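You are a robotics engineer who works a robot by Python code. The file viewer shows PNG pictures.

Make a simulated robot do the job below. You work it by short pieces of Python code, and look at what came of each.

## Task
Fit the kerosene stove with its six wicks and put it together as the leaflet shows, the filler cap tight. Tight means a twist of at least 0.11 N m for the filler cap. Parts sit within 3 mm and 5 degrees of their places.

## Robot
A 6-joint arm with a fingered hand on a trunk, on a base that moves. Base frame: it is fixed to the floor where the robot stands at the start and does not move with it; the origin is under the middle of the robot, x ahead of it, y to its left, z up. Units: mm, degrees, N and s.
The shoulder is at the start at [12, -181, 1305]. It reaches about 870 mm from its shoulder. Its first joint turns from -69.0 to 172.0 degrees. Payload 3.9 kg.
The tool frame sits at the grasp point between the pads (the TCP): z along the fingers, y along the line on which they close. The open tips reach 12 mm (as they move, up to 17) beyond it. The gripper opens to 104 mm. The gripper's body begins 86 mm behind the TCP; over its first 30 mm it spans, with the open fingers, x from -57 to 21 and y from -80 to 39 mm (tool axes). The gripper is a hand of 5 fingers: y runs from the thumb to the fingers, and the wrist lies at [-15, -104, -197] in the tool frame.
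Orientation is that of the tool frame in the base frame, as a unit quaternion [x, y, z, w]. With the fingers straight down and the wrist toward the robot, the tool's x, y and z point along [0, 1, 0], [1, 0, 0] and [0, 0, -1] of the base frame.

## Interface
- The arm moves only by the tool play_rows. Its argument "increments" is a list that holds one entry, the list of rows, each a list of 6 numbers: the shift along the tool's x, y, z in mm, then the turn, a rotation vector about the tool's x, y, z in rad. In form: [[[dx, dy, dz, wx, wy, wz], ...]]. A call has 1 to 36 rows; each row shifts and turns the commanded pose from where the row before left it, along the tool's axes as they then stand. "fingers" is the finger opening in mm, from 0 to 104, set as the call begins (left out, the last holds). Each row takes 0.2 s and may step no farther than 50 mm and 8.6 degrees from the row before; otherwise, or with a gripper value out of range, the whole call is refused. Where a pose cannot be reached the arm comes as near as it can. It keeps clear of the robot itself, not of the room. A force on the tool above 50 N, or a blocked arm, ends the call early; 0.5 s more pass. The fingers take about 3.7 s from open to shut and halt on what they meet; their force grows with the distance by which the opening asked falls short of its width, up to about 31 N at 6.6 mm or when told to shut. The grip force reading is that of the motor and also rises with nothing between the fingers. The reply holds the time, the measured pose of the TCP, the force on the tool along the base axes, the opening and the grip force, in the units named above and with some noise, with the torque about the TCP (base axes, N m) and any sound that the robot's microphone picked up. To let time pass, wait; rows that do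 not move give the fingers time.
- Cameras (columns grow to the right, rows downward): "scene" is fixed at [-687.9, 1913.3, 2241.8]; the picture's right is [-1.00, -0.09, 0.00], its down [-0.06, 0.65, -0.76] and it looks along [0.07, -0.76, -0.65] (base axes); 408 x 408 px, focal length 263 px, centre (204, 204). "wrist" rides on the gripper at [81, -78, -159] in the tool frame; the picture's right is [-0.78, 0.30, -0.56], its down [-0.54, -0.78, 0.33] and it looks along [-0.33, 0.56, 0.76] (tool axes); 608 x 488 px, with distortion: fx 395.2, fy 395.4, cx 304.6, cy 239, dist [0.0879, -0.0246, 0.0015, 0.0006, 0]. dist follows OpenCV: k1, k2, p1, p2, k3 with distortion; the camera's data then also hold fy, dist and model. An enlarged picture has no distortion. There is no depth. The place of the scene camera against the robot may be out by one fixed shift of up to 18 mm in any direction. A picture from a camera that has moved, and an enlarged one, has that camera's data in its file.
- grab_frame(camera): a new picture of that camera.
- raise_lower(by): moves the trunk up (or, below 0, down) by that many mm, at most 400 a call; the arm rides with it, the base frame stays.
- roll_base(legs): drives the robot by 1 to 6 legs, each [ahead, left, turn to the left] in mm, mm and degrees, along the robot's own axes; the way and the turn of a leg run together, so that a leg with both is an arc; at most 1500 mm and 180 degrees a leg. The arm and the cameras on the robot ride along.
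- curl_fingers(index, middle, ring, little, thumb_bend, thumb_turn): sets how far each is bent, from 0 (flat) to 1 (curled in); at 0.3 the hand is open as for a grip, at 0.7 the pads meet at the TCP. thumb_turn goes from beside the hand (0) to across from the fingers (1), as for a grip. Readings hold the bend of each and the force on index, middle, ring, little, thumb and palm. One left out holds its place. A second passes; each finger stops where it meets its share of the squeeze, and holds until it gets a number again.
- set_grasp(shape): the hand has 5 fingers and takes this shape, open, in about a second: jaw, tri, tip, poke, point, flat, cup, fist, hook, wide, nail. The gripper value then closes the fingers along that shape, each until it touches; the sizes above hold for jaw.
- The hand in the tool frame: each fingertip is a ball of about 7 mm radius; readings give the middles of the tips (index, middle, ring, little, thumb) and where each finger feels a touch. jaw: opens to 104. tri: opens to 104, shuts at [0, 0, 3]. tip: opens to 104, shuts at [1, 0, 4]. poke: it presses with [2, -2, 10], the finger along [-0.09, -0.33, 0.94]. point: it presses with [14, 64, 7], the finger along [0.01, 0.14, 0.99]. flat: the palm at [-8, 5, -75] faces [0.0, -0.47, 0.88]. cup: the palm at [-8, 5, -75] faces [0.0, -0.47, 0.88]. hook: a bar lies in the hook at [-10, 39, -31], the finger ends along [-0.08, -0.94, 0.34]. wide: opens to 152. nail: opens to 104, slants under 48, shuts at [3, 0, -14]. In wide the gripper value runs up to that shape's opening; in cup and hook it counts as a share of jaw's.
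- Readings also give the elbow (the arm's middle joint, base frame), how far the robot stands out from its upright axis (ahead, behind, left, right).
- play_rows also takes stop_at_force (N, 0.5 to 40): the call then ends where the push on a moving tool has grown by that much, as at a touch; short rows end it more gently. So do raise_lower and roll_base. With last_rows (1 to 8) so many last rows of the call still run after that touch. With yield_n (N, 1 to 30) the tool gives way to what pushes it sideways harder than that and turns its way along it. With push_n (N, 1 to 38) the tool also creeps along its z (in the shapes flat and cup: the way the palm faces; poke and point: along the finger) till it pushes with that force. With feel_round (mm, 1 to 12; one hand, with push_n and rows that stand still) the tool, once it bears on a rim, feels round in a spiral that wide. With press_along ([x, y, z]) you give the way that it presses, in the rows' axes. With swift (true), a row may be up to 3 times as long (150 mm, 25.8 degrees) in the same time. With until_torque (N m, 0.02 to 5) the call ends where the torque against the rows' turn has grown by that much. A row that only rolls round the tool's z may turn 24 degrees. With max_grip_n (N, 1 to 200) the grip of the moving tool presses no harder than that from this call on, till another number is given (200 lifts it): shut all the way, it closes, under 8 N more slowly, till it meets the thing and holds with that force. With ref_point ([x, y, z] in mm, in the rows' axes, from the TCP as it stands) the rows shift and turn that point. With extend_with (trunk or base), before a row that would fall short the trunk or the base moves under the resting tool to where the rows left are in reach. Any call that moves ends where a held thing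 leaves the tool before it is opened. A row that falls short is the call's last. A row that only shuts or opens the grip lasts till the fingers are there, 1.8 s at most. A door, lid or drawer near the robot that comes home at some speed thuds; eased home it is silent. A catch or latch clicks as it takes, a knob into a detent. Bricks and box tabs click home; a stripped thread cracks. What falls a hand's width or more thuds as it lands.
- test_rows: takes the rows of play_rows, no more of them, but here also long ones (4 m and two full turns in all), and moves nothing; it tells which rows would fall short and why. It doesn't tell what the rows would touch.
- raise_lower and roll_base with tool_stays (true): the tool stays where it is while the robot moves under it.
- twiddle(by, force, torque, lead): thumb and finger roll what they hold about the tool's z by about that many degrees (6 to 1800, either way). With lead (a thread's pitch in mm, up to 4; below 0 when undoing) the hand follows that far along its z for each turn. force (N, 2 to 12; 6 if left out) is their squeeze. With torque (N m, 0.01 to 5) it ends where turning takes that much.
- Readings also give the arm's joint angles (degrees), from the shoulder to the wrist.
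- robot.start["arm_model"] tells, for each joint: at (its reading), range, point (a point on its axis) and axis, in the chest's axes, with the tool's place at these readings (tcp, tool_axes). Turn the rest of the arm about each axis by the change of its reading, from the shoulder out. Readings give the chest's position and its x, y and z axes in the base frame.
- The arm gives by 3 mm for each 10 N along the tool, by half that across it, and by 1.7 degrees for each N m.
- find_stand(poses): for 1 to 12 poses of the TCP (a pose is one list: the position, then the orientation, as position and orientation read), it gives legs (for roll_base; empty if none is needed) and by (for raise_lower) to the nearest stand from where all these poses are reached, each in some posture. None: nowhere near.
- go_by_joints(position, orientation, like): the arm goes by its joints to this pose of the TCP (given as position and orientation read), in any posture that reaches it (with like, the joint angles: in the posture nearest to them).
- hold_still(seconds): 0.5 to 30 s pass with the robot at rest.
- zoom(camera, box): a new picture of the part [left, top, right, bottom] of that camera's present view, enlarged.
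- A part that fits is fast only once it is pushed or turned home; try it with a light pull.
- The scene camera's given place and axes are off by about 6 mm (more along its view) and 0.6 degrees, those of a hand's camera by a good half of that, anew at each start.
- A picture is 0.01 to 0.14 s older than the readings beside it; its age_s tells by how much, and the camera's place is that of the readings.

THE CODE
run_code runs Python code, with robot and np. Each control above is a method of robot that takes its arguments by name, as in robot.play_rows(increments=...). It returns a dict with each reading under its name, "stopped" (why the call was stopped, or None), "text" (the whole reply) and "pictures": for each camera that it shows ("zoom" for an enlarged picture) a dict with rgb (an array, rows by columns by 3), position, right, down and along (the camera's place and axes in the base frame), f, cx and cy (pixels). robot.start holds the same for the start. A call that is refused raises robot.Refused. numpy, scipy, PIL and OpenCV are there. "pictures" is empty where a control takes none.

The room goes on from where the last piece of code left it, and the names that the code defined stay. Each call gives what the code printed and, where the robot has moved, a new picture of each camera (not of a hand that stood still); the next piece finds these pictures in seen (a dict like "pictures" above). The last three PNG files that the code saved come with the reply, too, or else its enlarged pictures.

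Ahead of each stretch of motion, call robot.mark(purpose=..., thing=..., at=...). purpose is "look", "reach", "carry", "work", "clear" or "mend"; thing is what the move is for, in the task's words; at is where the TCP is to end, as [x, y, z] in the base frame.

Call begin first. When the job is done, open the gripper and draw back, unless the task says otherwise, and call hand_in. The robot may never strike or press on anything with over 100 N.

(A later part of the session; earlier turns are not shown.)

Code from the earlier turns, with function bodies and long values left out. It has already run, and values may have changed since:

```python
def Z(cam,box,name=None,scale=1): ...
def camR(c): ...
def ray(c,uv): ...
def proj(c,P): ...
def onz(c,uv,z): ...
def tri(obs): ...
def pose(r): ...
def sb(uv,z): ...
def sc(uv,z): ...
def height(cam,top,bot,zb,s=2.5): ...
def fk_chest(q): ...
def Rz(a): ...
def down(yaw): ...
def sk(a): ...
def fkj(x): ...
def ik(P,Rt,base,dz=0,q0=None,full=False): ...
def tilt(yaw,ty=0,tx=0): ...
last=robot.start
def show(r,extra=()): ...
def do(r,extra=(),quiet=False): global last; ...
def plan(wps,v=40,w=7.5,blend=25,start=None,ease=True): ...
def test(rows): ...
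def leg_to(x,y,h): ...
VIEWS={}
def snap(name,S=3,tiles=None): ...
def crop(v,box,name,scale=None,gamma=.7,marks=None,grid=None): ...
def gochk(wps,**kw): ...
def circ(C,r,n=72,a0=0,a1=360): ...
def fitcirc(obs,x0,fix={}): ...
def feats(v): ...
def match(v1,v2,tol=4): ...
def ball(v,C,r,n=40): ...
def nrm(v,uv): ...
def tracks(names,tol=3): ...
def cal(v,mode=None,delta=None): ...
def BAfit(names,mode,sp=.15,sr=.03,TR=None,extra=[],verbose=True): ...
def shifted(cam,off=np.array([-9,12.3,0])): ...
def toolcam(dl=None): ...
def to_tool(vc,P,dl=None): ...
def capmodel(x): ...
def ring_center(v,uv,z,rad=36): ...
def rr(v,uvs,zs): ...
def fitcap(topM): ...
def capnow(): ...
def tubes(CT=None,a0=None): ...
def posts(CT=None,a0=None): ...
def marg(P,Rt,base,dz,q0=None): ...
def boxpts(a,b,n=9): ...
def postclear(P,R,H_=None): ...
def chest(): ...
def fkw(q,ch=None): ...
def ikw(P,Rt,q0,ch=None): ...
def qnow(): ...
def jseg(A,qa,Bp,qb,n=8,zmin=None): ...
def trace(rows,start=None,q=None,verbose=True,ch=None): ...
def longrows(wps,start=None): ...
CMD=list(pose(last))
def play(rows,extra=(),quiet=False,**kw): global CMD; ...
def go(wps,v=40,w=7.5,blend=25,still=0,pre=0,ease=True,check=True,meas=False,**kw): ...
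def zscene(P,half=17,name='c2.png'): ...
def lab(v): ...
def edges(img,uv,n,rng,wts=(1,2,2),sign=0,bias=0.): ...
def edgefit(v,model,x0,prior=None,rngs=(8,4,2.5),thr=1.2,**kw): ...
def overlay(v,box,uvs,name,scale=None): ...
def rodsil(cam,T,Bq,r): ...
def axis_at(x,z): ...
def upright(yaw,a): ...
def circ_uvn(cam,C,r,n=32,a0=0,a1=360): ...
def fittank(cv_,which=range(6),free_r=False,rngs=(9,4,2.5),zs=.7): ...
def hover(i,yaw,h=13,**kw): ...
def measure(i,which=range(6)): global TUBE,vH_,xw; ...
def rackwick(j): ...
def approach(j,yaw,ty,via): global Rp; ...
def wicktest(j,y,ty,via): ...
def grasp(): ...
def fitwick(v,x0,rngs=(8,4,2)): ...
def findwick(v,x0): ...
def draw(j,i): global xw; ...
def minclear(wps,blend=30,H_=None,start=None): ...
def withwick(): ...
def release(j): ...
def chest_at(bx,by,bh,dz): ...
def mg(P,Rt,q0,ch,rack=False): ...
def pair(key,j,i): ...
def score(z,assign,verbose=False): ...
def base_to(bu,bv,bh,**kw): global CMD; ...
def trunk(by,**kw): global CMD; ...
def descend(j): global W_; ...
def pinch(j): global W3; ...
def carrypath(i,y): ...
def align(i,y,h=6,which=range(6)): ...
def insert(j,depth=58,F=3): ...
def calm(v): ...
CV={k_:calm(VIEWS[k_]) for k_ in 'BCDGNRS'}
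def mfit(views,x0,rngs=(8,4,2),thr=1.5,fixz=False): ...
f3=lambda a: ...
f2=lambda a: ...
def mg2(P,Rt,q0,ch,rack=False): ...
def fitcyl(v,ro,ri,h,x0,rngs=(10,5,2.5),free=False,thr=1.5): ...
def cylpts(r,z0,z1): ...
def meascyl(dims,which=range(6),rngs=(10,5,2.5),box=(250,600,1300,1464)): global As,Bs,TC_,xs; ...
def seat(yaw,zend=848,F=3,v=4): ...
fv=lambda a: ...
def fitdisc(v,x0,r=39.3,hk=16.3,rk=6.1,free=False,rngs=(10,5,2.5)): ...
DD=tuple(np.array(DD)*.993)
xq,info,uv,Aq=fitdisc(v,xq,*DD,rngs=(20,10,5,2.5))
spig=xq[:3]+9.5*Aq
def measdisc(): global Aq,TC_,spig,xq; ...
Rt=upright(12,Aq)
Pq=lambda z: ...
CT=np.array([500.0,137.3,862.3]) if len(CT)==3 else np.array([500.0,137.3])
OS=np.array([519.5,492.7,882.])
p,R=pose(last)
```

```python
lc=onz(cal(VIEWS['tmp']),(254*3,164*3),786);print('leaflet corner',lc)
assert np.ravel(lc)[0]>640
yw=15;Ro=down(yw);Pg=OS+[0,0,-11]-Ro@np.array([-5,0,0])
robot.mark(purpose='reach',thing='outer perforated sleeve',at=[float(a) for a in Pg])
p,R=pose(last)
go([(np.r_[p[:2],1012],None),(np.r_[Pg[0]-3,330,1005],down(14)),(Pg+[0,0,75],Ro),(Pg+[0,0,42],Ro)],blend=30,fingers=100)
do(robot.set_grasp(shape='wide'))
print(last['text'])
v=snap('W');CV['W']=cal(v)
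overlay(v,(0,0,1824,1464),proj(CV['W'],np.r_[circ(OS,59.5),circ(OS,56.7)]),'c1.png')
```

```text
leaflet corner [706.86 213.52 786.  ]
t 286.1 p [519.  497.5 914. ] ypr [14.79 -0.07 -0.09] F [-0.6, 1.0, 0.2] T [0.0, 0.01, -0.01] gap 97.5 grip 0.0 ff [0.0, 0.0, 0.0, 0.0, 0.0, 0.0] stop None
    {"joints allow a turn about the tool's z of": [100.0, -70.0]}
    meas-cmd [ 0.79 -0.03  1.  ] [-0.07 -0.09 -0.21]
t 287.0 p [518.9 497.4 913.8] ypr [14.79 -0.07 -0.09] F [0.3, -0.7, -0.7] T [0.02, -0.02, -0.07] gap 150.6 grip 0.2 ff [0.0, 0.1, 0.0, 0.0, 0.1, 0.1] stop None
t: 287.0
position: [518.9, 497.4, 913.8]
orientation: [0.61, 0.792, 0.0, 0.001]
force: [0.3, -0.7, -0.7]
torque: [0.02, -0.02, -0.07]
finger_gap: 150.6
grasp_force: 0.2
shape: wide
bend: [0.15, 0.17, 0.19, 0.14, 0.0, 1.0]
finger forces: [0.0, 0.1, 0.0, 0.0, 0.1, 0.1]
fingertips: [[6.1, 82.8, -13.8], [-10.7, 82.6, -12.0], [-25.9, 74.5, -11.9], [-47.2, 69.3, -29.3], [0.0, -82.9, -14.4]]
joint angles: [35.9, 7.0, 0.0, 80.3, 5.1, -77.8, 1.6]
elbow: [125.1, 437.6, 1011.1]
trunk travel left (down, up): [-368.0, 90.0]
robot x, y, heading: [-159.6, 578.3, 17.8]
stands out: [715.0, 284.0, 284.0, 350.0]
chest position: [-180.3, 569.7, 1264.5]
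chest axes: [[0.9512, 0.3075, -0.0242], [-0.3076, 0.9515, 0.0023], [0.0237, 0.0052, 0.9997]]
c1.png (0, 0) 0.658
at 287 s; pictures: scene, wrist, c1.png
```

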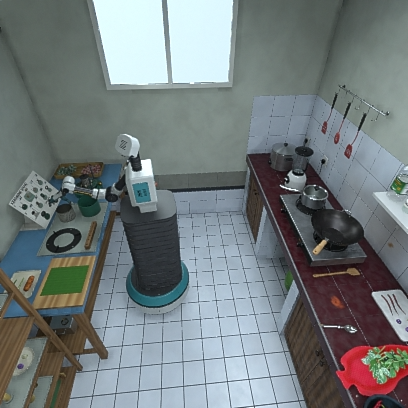

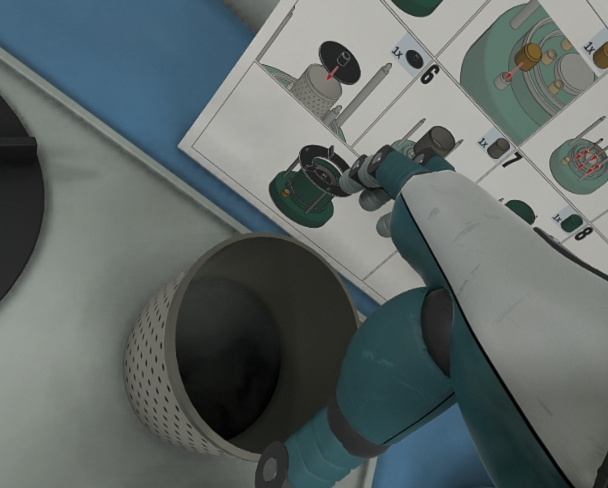

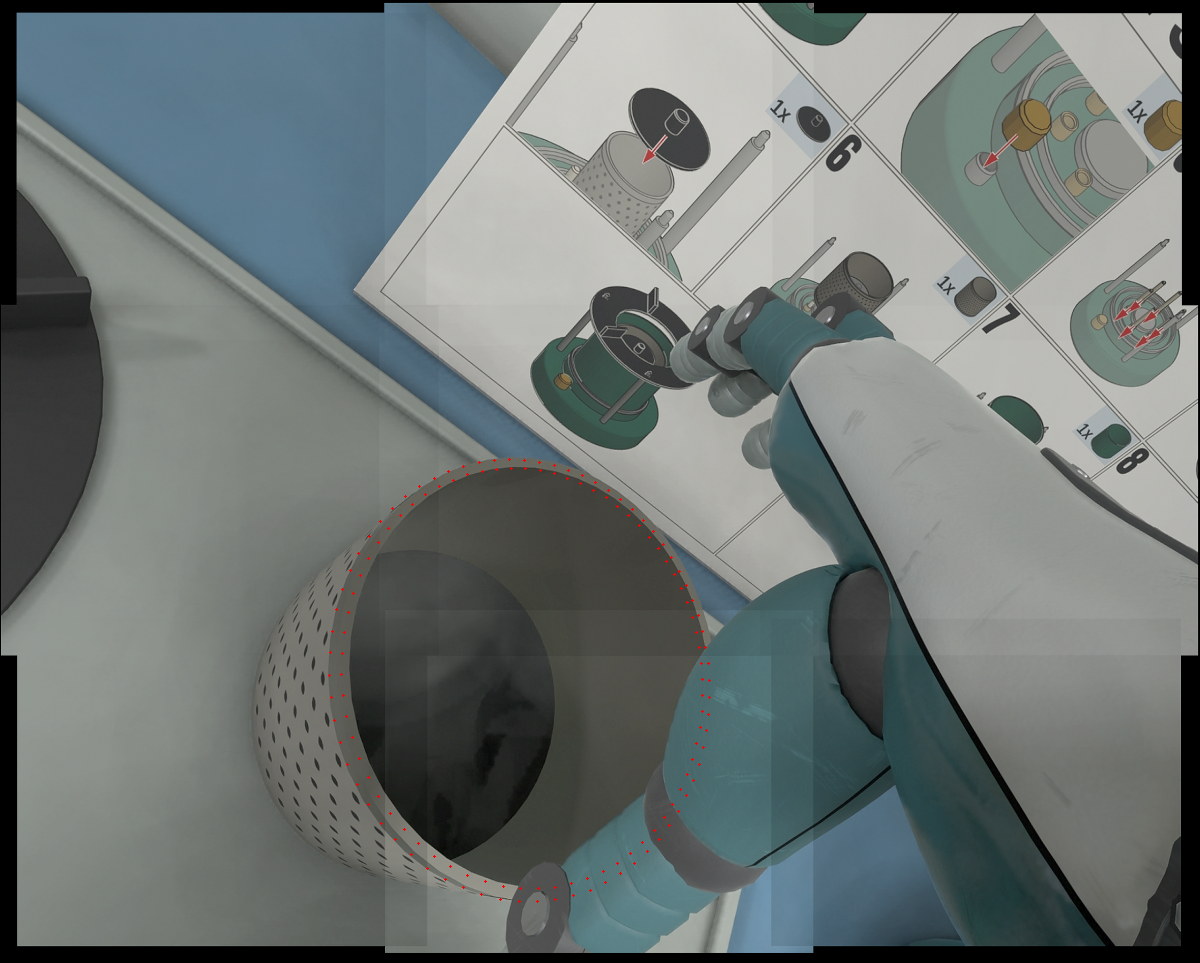

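```python
p,R=pose(last)
xs=np.r_[R.T@(OS-p),0,0]
x,info,uv,B,A=fitcyl(v,59.5,55.5,94,xs,rngs=(14,7,3),free=True);print(x,info['inl'],info['n'],info['med'],p+R@x[:3],p+R@B)
overlay(v,(350,650,1150,1464),uv,'c1.png')
crop(v,(420,1000,860,1440),'c2.png',2.6)
```

```text
[-6.4   0.63 31.81  0.11 -0.12 60.11 57.02 96.03] 243 253 0.22 [521.19 491.33 882.01] [521.1  491.34 785.97]
c1.png (350, 650) 1.229
c2.png origin (420, 1000) scale 2.6
at 287 s; pictures: c1.png, c2.png
```

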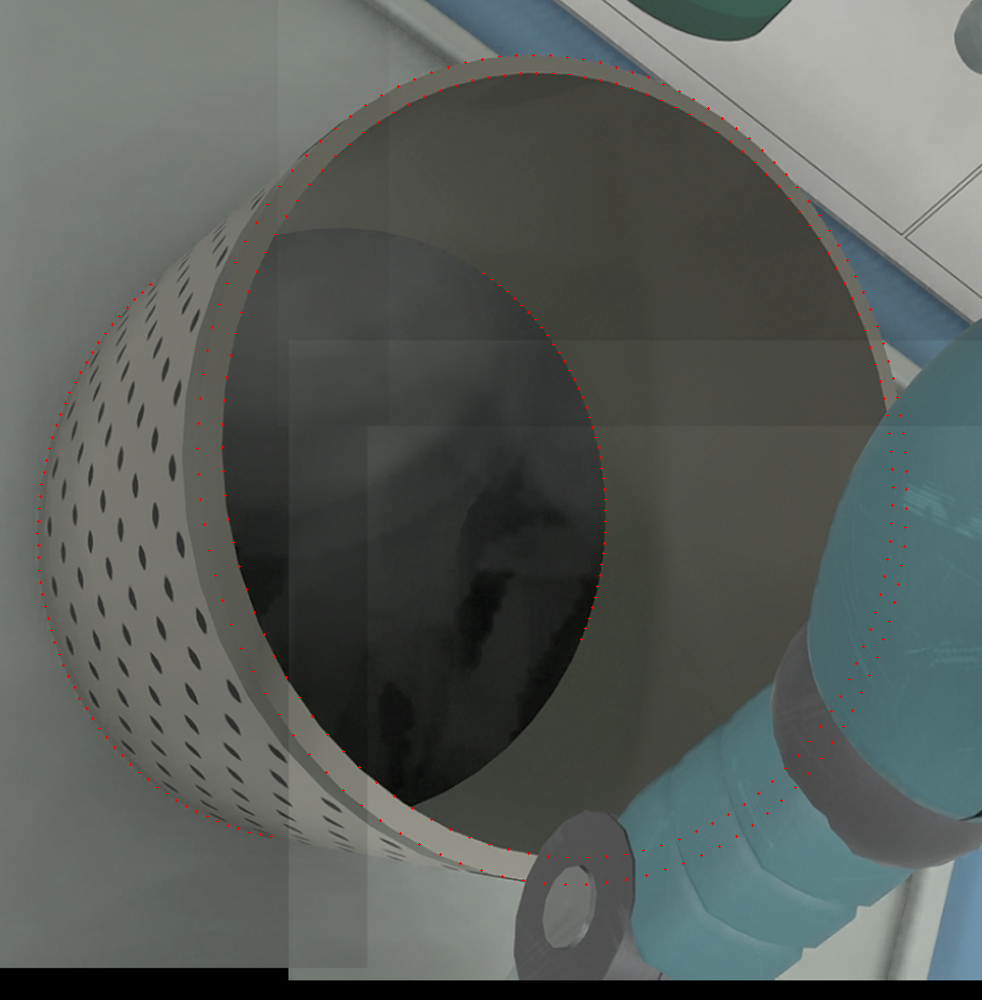

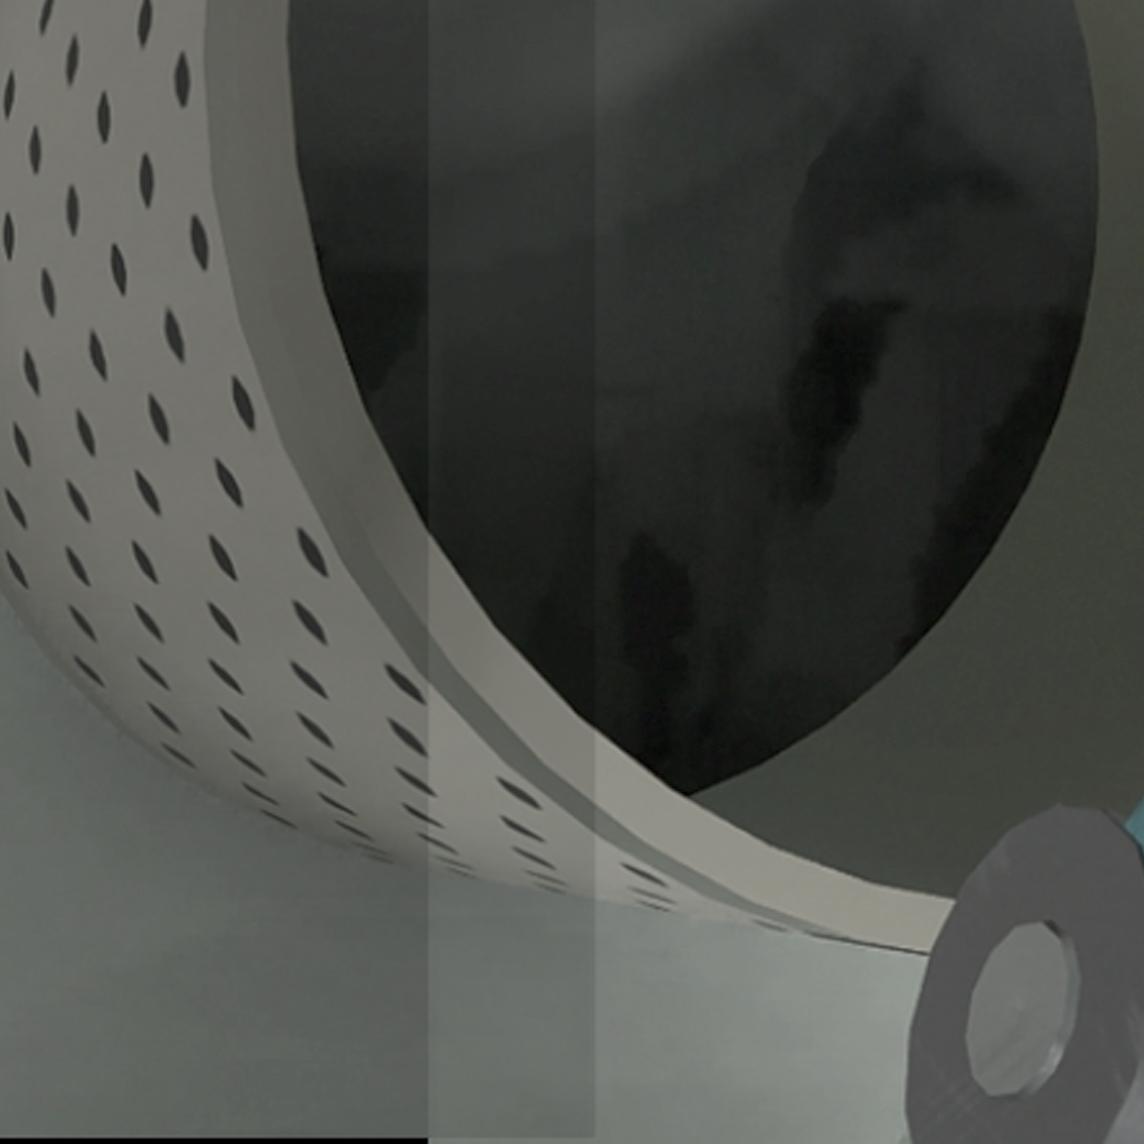

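```python
DO=(59.7,56.6,95.3)
xs,info,uv,Bs,As=fitcyl(v,*DO,x[:5]);OS=p+R@xs[:3];print(xs,OS,p+R@Bs)
Pg=OS+[0,0,-13]-Ro@np.array([-5,0,0])
go([(Pg,Ro)],v=12,fingers=138)
print(last['fingertips'])
p,R=pose(last);print('sleeve in tool',R.T@(OS-p))
v=snap('tmp');xs,info,uv,Bs,As=fitcyl(v,*DO,np.r_[R.T@(OS-p),0,0]);print(xs,info['inl'],info['n'],info['med'],p+R@xs[:3])
overlay(v,(350,500,1400,1464),uv,'c1.png')
```

```text
[-5.76  0.09 30.46  0.11 -0.12] [520.51 491.81 883.35] [520.42 491.82 788.05]
t 288.7 p [517.3 495.6 868.7] ypr [14.79 -0.07 -0.09] F [0.2, -1.0, 0.1] T [0.02, 0.02, 0.01] gap 138.4 grip 0.1 ff [0.0, 0.0, 0.0, 0.1, 0.1, 0.0] stop None
    {"joints allow a turn about the tool's z of": [90.0, -70.0]}
    meas-cmd [-1.91 -1.04 -1.65] [-0.07 -0.09 -0.21]
[[5.7, 75.6, -8.9], [-11.4, 75.9, -6.3], [-27.1, 76.9, -11.0], [-43.9, 72.3, -31.2], [-0.5, -77.6, -8.8]]
sleeve in tool [ -4.5    2.15 -14.64]
[ -5.62   2.04 -12.9    0.19  -0.67] 166 197 0.33 [520.68 490.7  881.61]
c1.png (350, 500) 1.037
at 289 s; pictures: scene, wrist, c1.png
```

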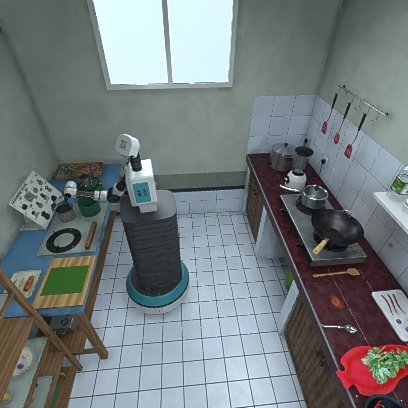

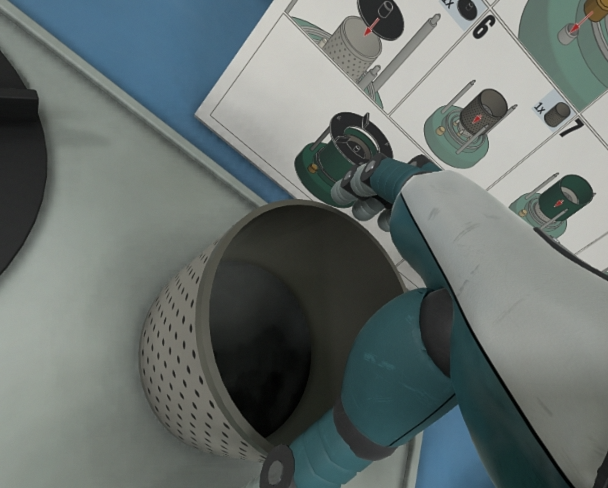

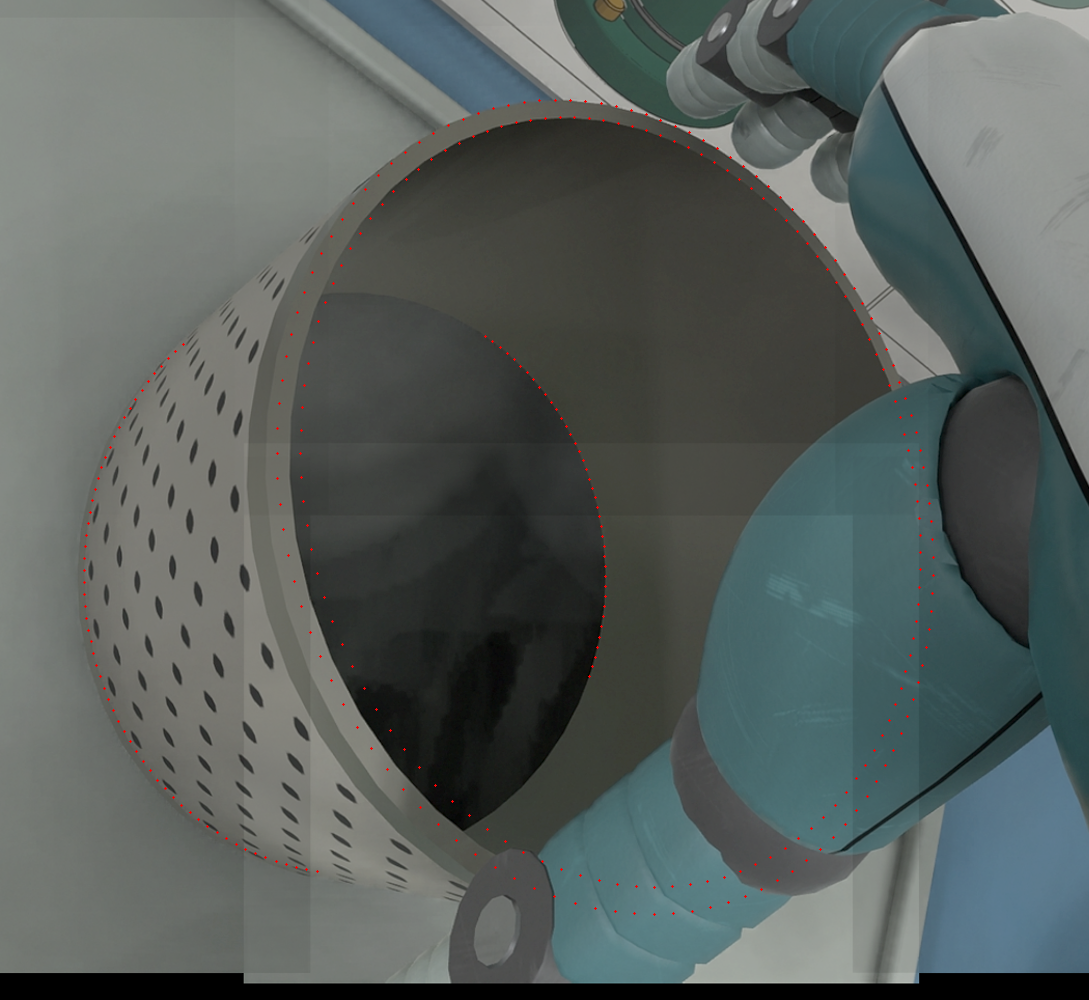

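```python
play([[0.]*6]*3,fingers=102,max_grip_n=10)
print(last['fingertips'],last['bend'])
p,R=pose(last)
v=snap('tmp');xs,info,uv,Bs,As=fitcyl(v,*DO,np.r_[R.T@(OS-p),0,0],rngs=(6,4,2.5));print(xs,info['inl'],info['n'],info['med'],p+R@xs[:3])
overlay(v,(350,500,1400,1464),uv,'c1.png')
```

```text
t 290.3 p [518.4 496.8 870.7] ypr [14.79 -0.39 -0.13] F [0.0, -1.0, 2.5] T [0.06, -0.15, -0.01] gap 115.8 grip 9.6 ff [7.1, 1.7, 1.2, 0.0, 9.2, 0.0] stop None
    {'mean force': [0.3, 0.22, 1.54], 'touch': [[6.9, 56.6, -11.1], [-9.4, 57.6, 1.8], [-25.0, 54.3, -0.8], None, [-0.7, -59.9, -12.8]], "joints allow a turn about the tool's z of": [90.0, -70.0]}
    meas-cmd [-0.24  0.47  0.85] [-0.01 -0.39 -0.14]
[[6.8, 65.5, -0.1], [-11.1, 62.2, 1.7], [-26.7, 58.9, 0.0], [-42.8, 57.1, -17.9], [0.9, -66.0, -1.9]] [0.27, 0.28, 0.3, 0.33, 0.08, 0.97]
[ -4.51   0.24 -12.03  -0.24  -0.12] 175 239 0.5 [519.7  492.5  882.74]
c1.png (350, 500) 1.037
at 290 s; pictures: scene, wrist, c1.png
```

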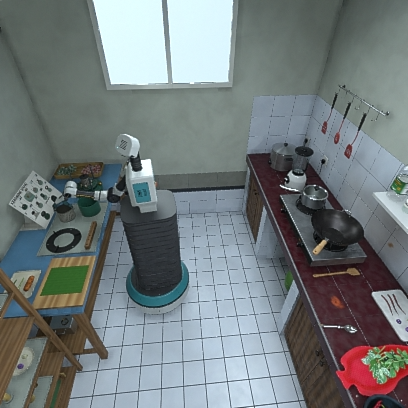

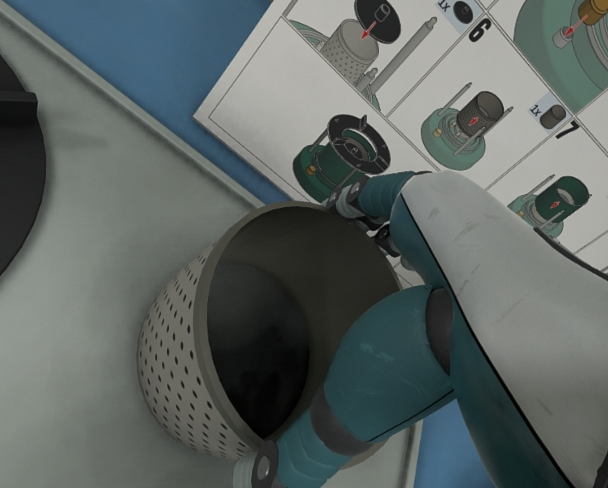

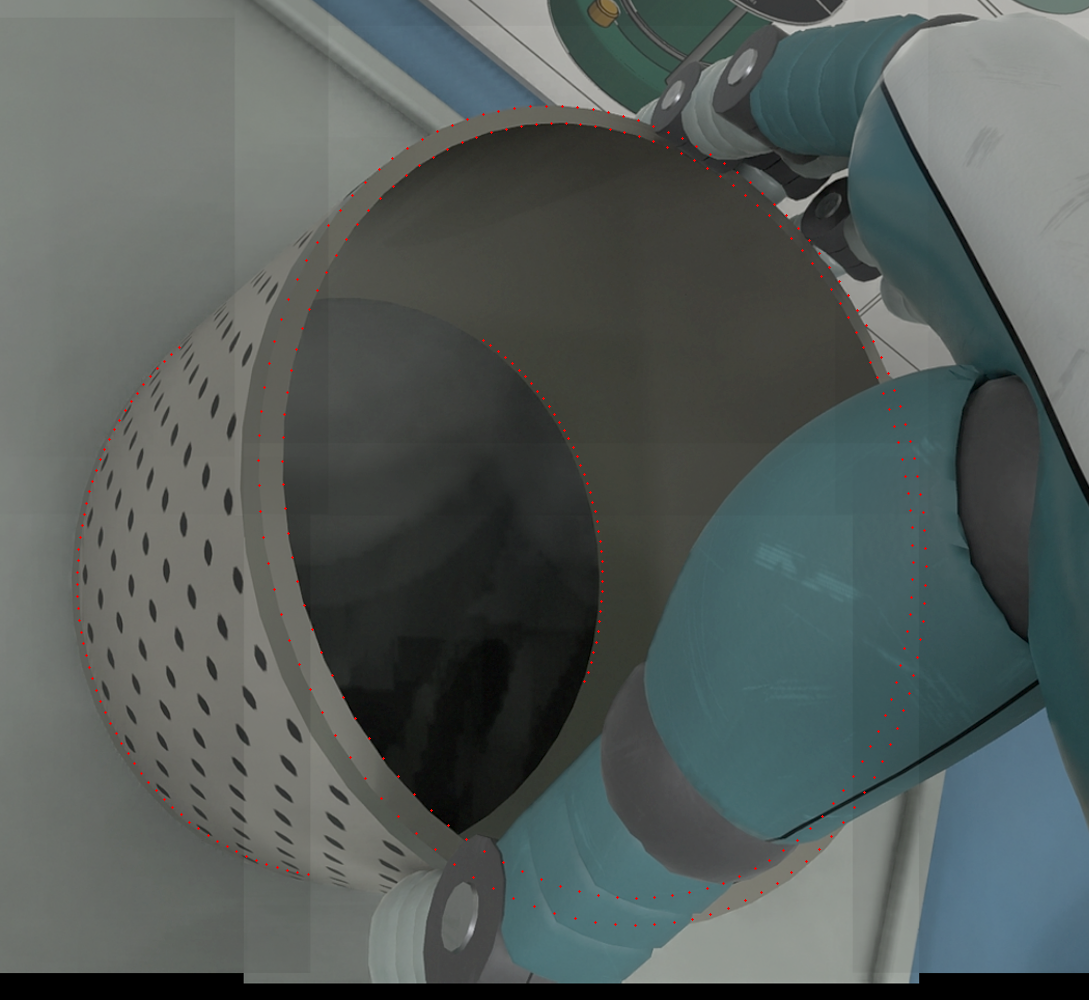

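```python
robot.mark(purpose='carry',thing='outer perforated sleeve',at=[500.,142.,934.])
go([(CMD[0]+[0,0,28],None)],v=10)
p,R=pose(last)
v=snap('tmp');xs,info,uv,Bs,As=fitcyl(v,*DO,xs,rngs=(7,4,2.5));print(xs,info['inl'],info['n'],info['med'],p+R@Bs)
overlay(v,(350,500,1400,1464),uv,'c1.png')
```

```text
t 291.7 p [519.5 496.8 896.8] ypr [14.7  -0.09  0.07] F [0.1, 0.1, -1.4] T [-0.01, 0.03, 0.03] gap 113.9 grip 9.9 ff [8.9, 3.1, 1.9, 0.0, 13.7, 0.0] stop None
    {'touch': [[5.8, 57.1, -11.9], [-10.0, 57.8, 2.3], [-24.3, 55.2, -1.9], None, [0.4, -60.2, -13.0]], "joints allow a turn about the tool's z of": [100.0, -70.0]}
    meas-cmd [ 0.86  0.47 -1.05] [ 0.11 -0.04 -0.24]
[ -4.45   0.07 -11.96  -0.39  -0.28] 247 263 0.24 [520.52 491.89 813.45]
c1.png (350, 500) 1.037
at 292 s; pictures: scene, wrist, c1.png
```

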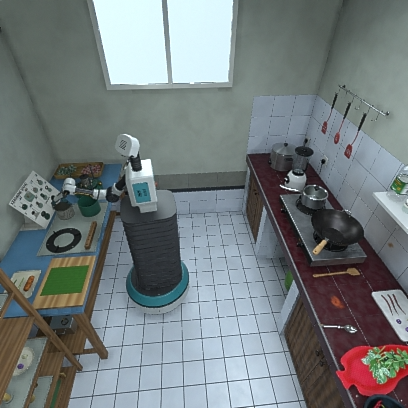

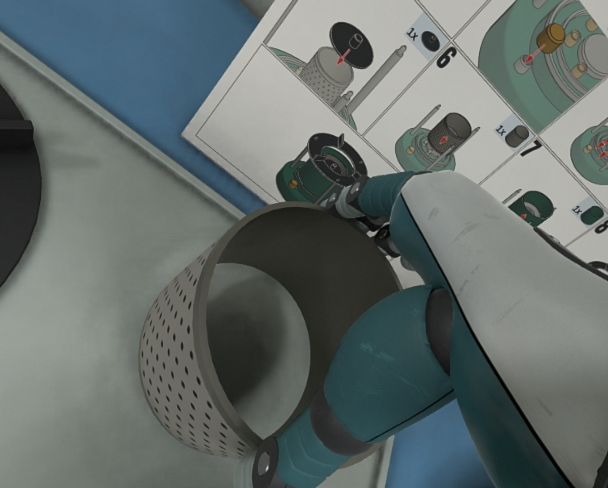

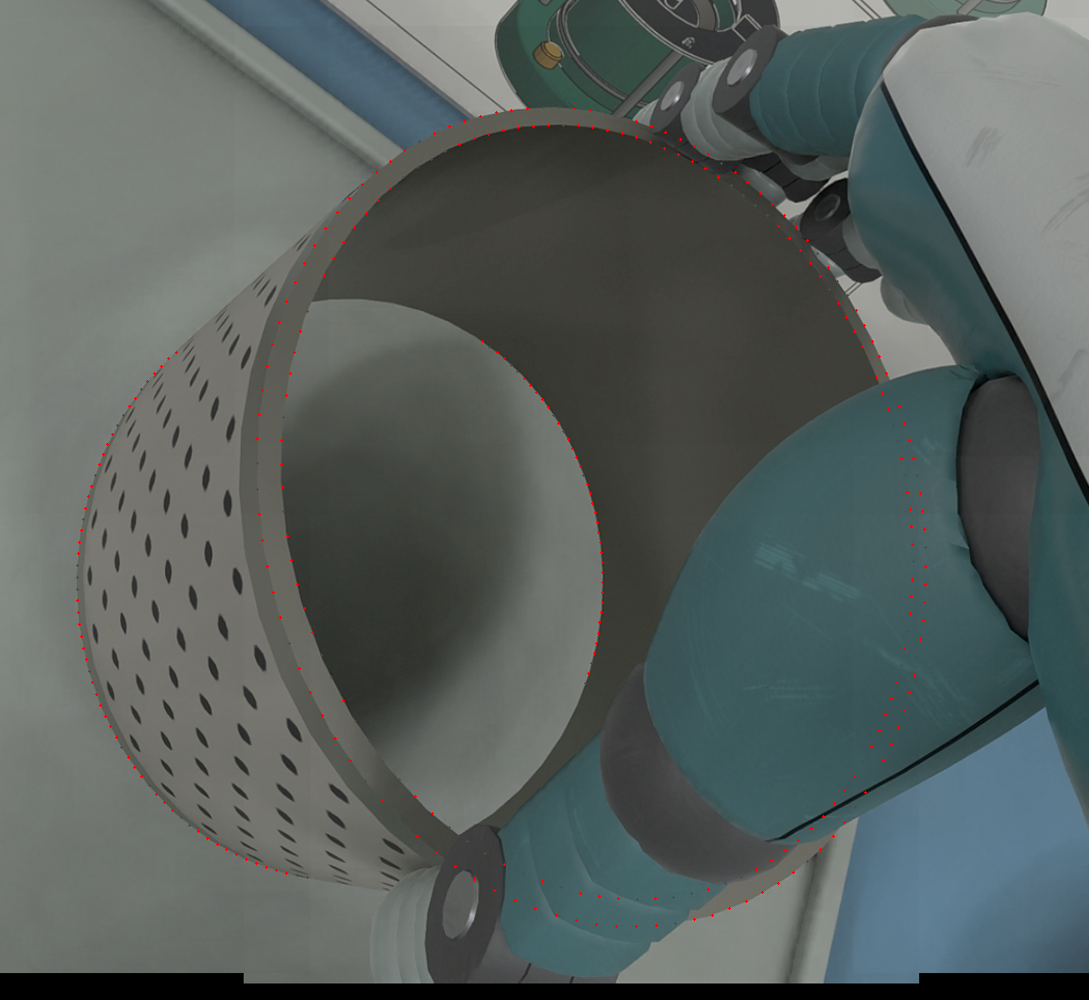

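```python
Rt=upright(-5,As)
W=lambda b,Rr:(np.array(b,float)-Rr@Bs,Rr)
wps=[W((522,488,915),down(14)),W((527,350,980),down(7)),W((519,245,980),down(0)),W((CT[0],CT[1],980),Rt),W((CT[0],CT[1],890),Rt)]
SL=cylpts(59.7,xs[2],xs[2]+95.3)+np.r_[xs[:2],0]
print(minclear(wps,blend=22,H_=SL),minclear(wps,blend=22))
rows=plan(wps,v=30,blend=22,start=tuple(CMD));print(len(rows))
for a in trace(rows,start=tuple(CMD),verbose=False):print((a[0]+a[1]@Bs).round(1))
```

```text
(np.float64(24.5), np.float64(0.78), np.float64(0.1)) (np.float64(48.3), np.float64(0.78), np.float64(0.1))
21
[520.2 491.  827.4]
[520.7 490.1 853.8]
[521.3 489.1 882.8]
[522.  484.6 909.5]
[522.8 464.6 926. ]
[523.8 438.4 938.4]
[524.8 412.1 950.7]
[525.7 385.8 963.1]
[526.5 359.4 974.9]
[525.6 331.6 979.9]
[523.4 302.6 980. ]
[521.2 273.7 980. ]
[518.4 244.8 980. ]
[513.9 216.3 980. ]
[508.9 187.8 980. ]
[503.9 159.4 980. ]
[500.5 140.  970.8]
[500.  137.3 944.4]
[500.  137.3 917.2]
[500.  137.3 899.1]
[500.  137.3 890. ]
at 292 s; pictures: none, as the robot has not moved
```

```python
go(wps,v=30,blend=22)
p,R=pose(last)
v=snap('X');CV['X']=cal(v);xs,info,uv,Bs,As=fitcyl(v,*DO,xs,rngs=(7,4,2.5));print(xs,info['inl'],info['n'],info['med'],p+R@Bs)
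c=np.r_[CT[:2],856]
overlay(v,(100,500,1300,1464),np.r_[uv,proj(CV['X'],np.r_[circ(c,60.5),circ(c,64.5),circ(c,79.5),circ(c,84.5)])],'c1.png')
```

```text
t 296.4 p [499.7 141.5 974.1] ypr [-4.87 -0.48  0.18] F [-0.7, -0.6, -1.0] T [-0.02, -0.02, -0.01] gap 117.0 grip 9.5 ff [8.3, 2.6, 1.4, 0.0, 11.7, 0.1] stop None
    {'touch': [[6.9, 56.8, -12.7], [-10.1, 56.3, 2.1], [-24.9, 54.2, -1.8], None, [-0.9, -59.6, -11.6]], "joints allow a turn about the tool's z of": [100.0, -50.0]}
    meas-cmd [-0.68 -0.32  0.73] [-0.23 -0.18  0.13]
[ -4.71   0.14 -11.41   0.16  -0.46] 182 215 0.35 [499.42 137.34 890.19]
c1.png (100, 500) 1.0
at 296 s; pictures: scene, wrist, c1.png
```

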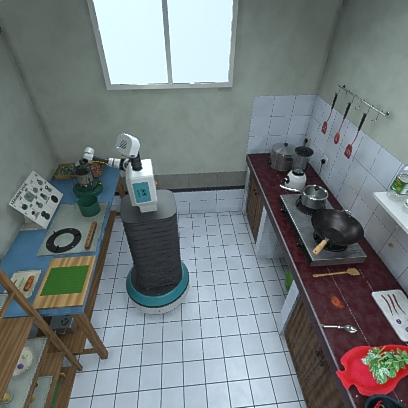

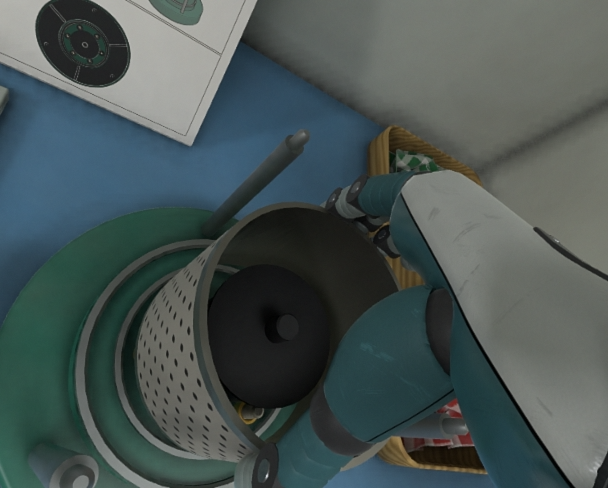

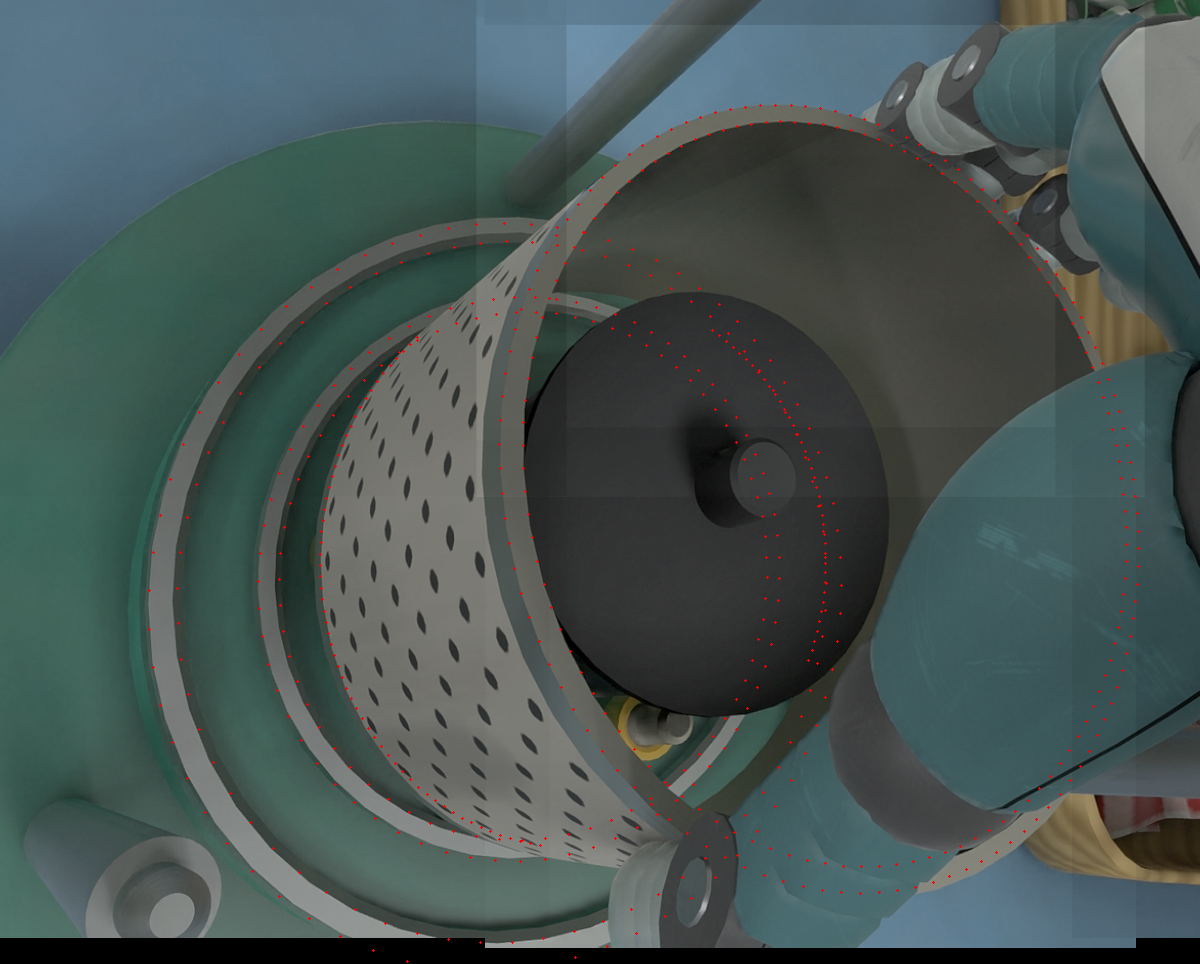

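```python
for k,vv in VIEWS.items():
    c_=cal(vv);u=proj(c_,np.array([CT]))[0];print(k,np.round(vv['p']),u.round())
crop(v,(200,900,700,1400),'c1.png',2.2,gamma=.8)
```

```text
A [ 290.  336. 1056.] [1210.  965.]
B [ 290.  338. 1058.] [1208.  969.]
C [499. 356. 948.] [1151. 2021.]
D [519. 372. 829.] [1860. 2635.]
E [515. 381. 801.] [2226. 2820.]
F [513. 379. 800.] [2219. 2778.]
G [ 470.  128. 1035.] [ 660. 1022.]
H [388. 101. 895.] [1252. 1023.]
I [391. 103. 863.] [1391.  961.]
J [392. 102. 851.] [1433.  936.]
K [390. 103. 848.] [1423. 1023.]
L [384. 102. 847.] [1447. 1014.]
M [399. 106. 847.] [1407. 1059.]
tmp [520. 497. 897.] [1857. 2118.]
N [ 401.  334. 1019.] [ 778. 2071.]
O [267. 570. 898.] [1354. 4012.]
P [269. 572. 916.] [1259. 3856.]
Q [ 517.  115. 1005.] [ 331. 1090.]
R [ 426.  486. 1006.] [1012. 2445.]
S [437. 519. 976.] [1329. 3007.]
T [ 490.  216. 1026.] [ 760. 1277.]
U [370. 520. 900.] [1935. 2191.]
V [435. 724. 845.] [ 8971. 39757.]
W [519. 497. 914.] [1771. 2077.]
X [500. 142. 974.] [ 661. 1052.]
c1.png origin (200, 900) scale 2.2
at 296 s; pictures: c1.png
```

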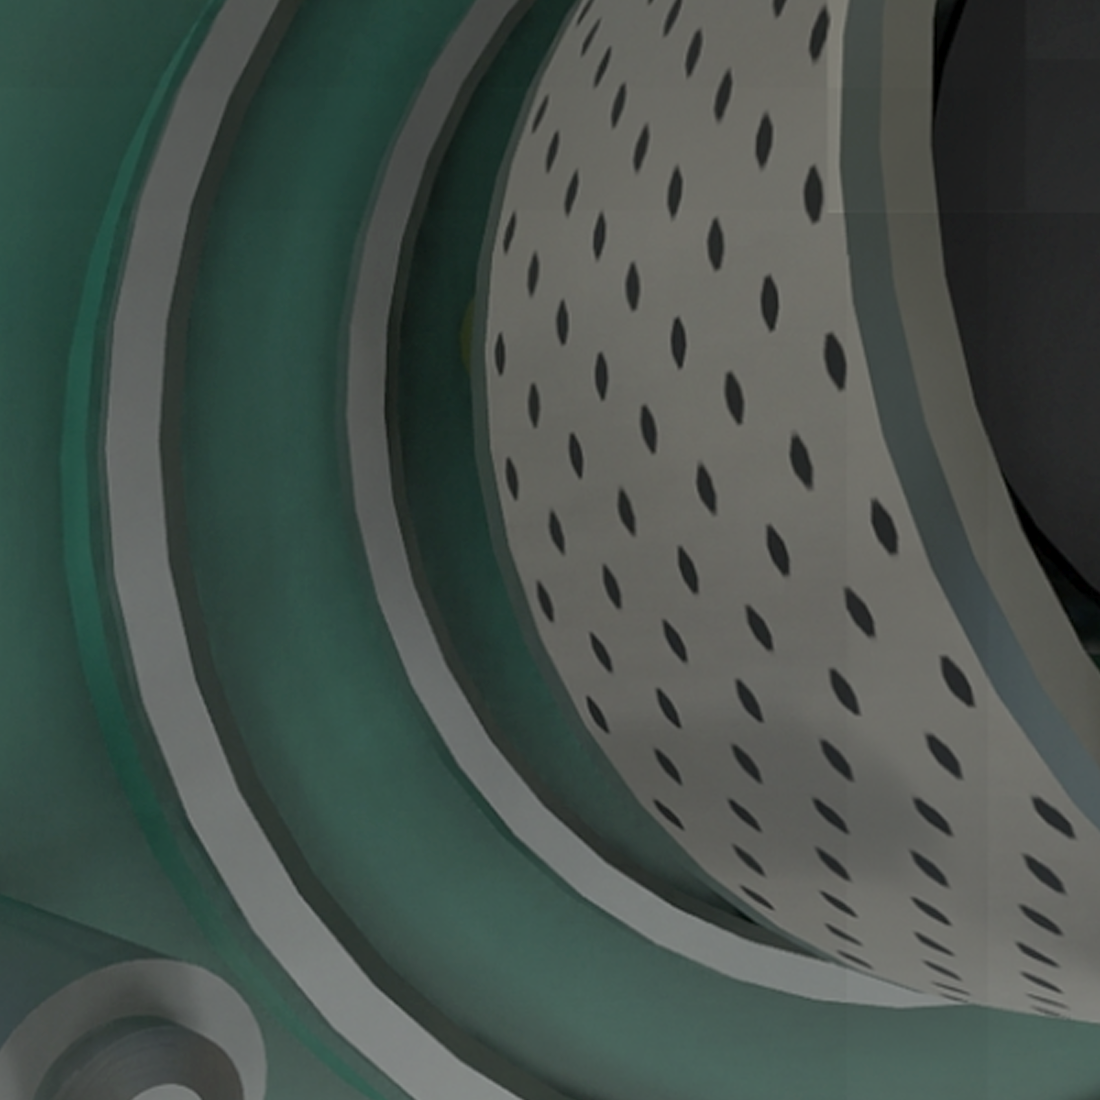

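```python
for k in 'QT':
    CV[k]=cal(VIEWS[k]);x,info,uvt=fittank(CV[k]);print(k,x,info['inl'],info['n'])
crop(VIEWS['Q'],(0,700,760,1460),'c1.png',1.5,gamma=.8)
crop(VIEWS['T'],(380,900,1140,1460),'c2.png',1.6,gamma=.8)
```

```text
Q [500.5  136.77 862.51 -10.06   7.73  45.66] 192 192
T [499.98 138.01 862.88 -10.2    7.74  45.7 ] 131 139
c1.png origin (0, 700) scale 1.5
c2.png origin (380, 900) scale 1.6
at 296 s; pictures: c1.png, c2.png
```

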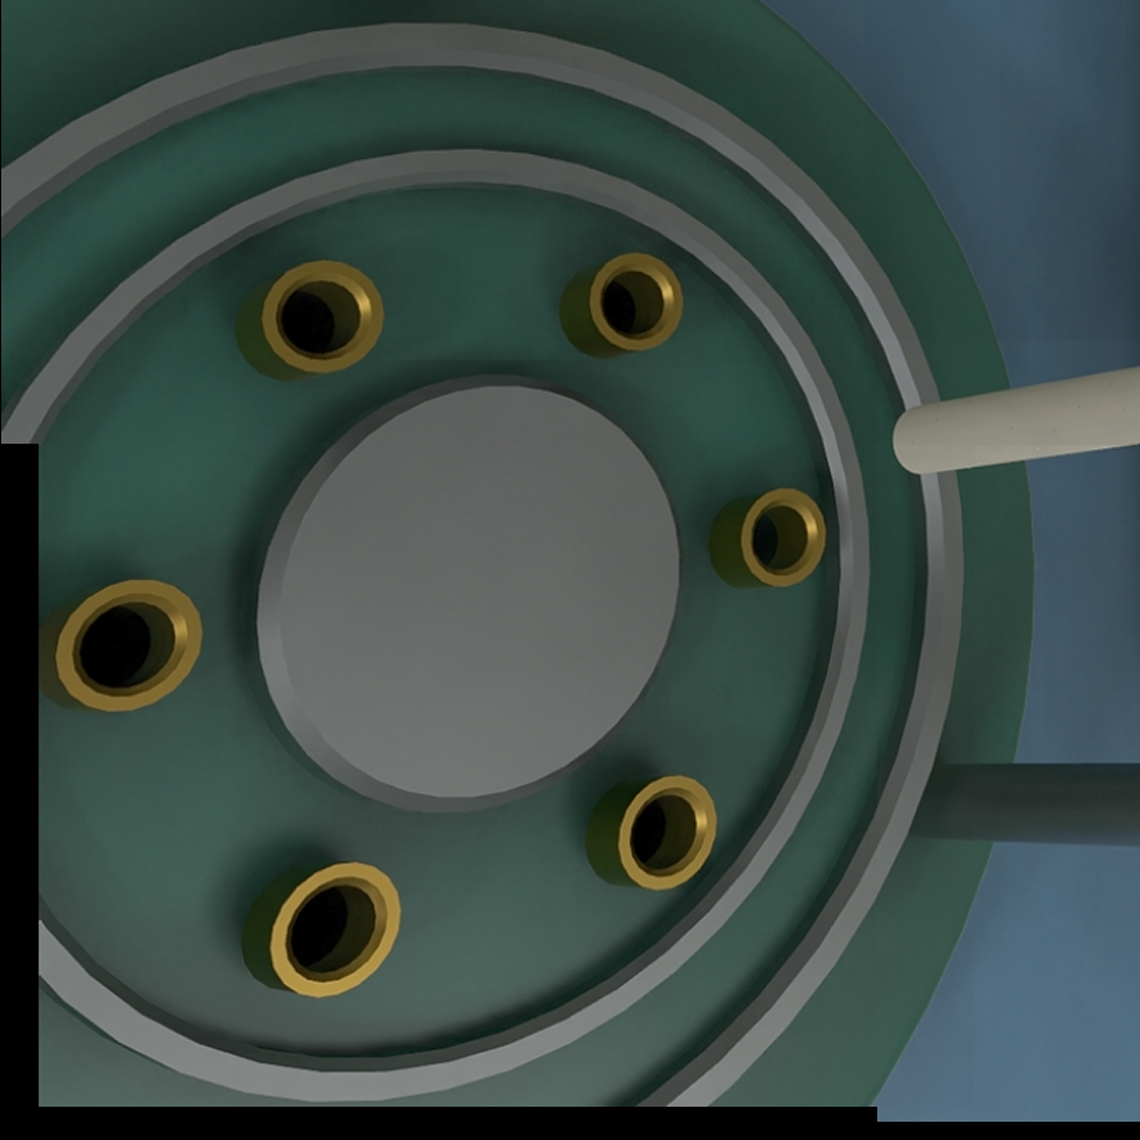

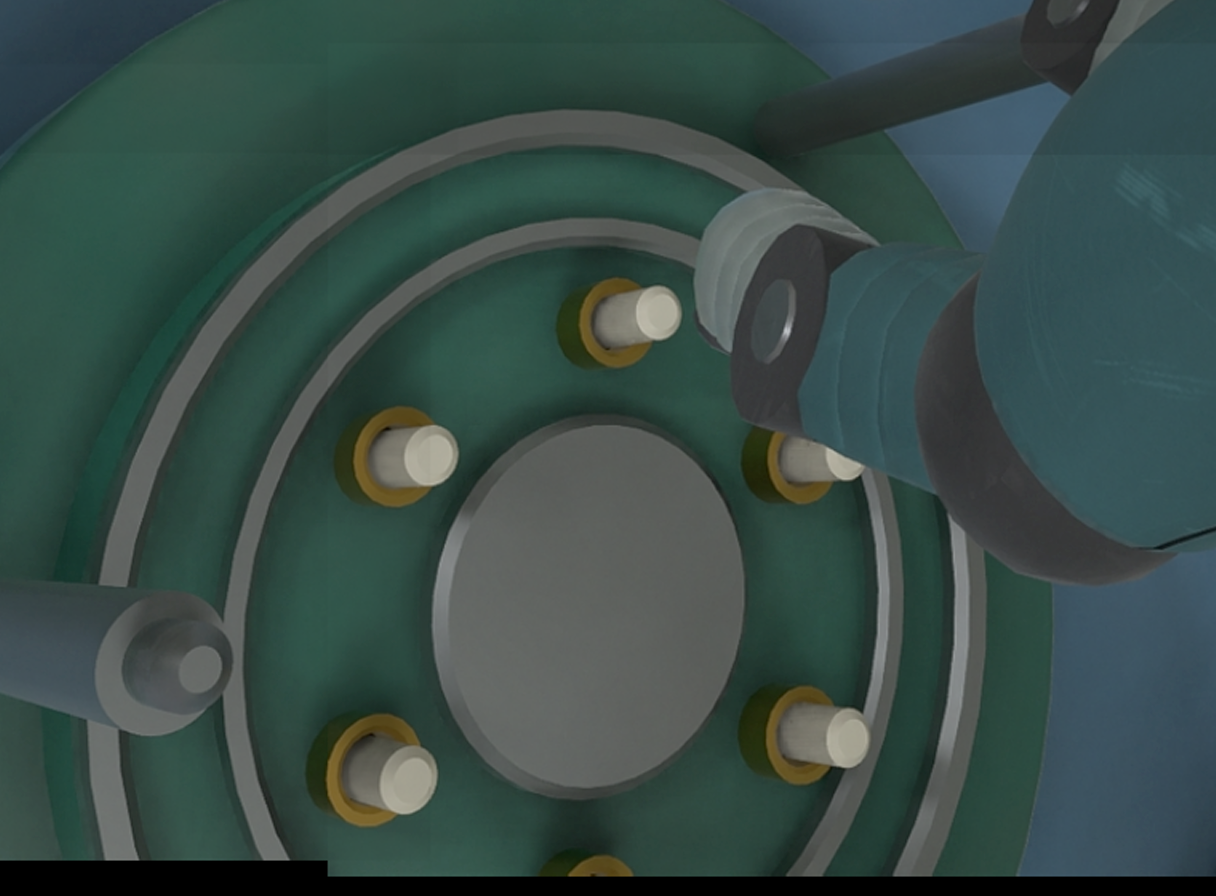

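```python
def arc(cv_,C,r,half,n=80):
    a=np.degrees(np.arctan2(*(cv_['position']-C)[[1,0]]));return circ_uvn(cv_,C,r,n,a-half,a+half)
TQ={k:fittank(CV[k])[0][:3] for k in 'QT'}
for k in 'QT':
    for nm,r0,half,sg in (('1o',65.7,179,0),('2o',85.5,179,0),('1i',62.5,75,1),('2i',81,75,1)):
        c_=CV[k];model=lambda x:arc(c_,TQ[k]+[0,0,x[1]],x[0],half,120)
        x0=np.array([r0,-6.5]);x,info=edgefit(c_,model,x0,prior=lambda x:(x-x0)/[5,5],rngs=(7,4,2.5),sign=sg,wts=(1,2,2) if sg==0 else (1,0,0),thr=1)
        print(k,nm,x,info)
```

```text
Q 1o [64.46 -3.92] {'n': 102, 'inl': 100, 'med': 0.23, 'sd': array([0.01, 0.04])}
Q 2o [84.25 -3.87] {'n': 65, 'inl': 65, 'med': 0.24, 'sd': array([0.03, 0.07])}
Q 1i [61.22 -3.96] {'n': 78, 'inl': 78, 'med': 0.22, 'sd': array([0.01, 0.12])}
Q 2i [80.06 -4.08] {'n': 29, 'inl': 27, 'med': 0.25, 'sd': array([0.03, 0.32])}
T 1o [64.54 -3.93] {'n': 77, 'inl': 70, 'med': 0.22, 'sd': array([0.02, 0.05])}
T 2o [84.38 -3.93] {'n': 70, 'inl': 63, 'med': 0.23, 'sd': array([0.02, 0.06])}
T 1i [61.27 -3.94] {'n': 91, 'inl': 91, 'med': 0.05, 'sd': array([0.03, 0.14])}
T 2i [80.13 -3.83] {'n': 77, 'inl': 73, 'med': 0.19, 'sd': array([0.03, 0.16])}
at 296 s; pictures: none, as the robot has not moved
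```

```python
def fitrings(c_,which=('1o','1i','2o','2i'),rngs=(7,4,2.5),half=85,zs=.7):
    RG={'1o':64.5,'1i':61.25,'2o':84.33,'2i':80.1}
    def model(x):
        o=[arc(c_,x+[0,0,-3.93],RG[k],half if k[0]=='2' else min(half,60),70) for k in which]
        return np.vstack([q[0] for q in o]),np.vstack([q[1] for q in o])
    x0=np.array(CT);x,info=edgefit(c_,model,x0,prior=lambda x:(x-x0)/[5,5,zs],rngs=rngs,thr=1.2,bias=.5)
    return x,info,model(x)[0]
def meas2(dims,box=(100,500,1300,1464),rngs=(7,4,2.5),**kw):
    global xs,Bs,As,TC_
    v=snap('tmp');p,R=pose(last);xs,info,uv,Bs,As=fitcyl(v,*dims,xs,rngs=rngs);print('part',xs,info['inl'],info['n'],info['med'])
    x,info,uvt=fitrings(cal(v),**kw);print('tank',x,info['inl'],info['n'],info['med']);TC_=x
    print('centre - bottom',x[:2]-(p+R@Bs)[:2],'bottom z',(p+R@Bs)[2]-x[2]+862.3,'lean',(R@As)[:2]*57.3,'top - centre',p+R@xs[:3]-x)
    overlay(v,box,np.r_[uv,uvt],'c1.png')
meas2(DO)
p,R=pose(last)
xd,info,uv,A_=fitdisc(VIEWS['tmp'],np.r_[R.T@(np.array([501,137,939])-p),0,0],*DD,rngs=(8,5,2.5));print('disc',p+R@xd[:3]-TC_+[0,0,862.3],(R@A_)[:2]*57.3,info['inl'],info['n'])
```

```text
part [ -4.47  -0.46 -12.42   0.41  -0.87] 188 234 0.29
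tank [500.62 138.14 862.18] 259 263 0.24
centre - bottom [2.44 0.06] bottom z 891.3231096886656 lean [-0.34  0.62] top - centre [ -1.86  -1.09 124.32]
c1.png (100, 500) 1.0
disc [  0.61  -0.32 939.1 ] [ 0.2  -0.11] 154 163
at 296 s; pictures: c1.png
```

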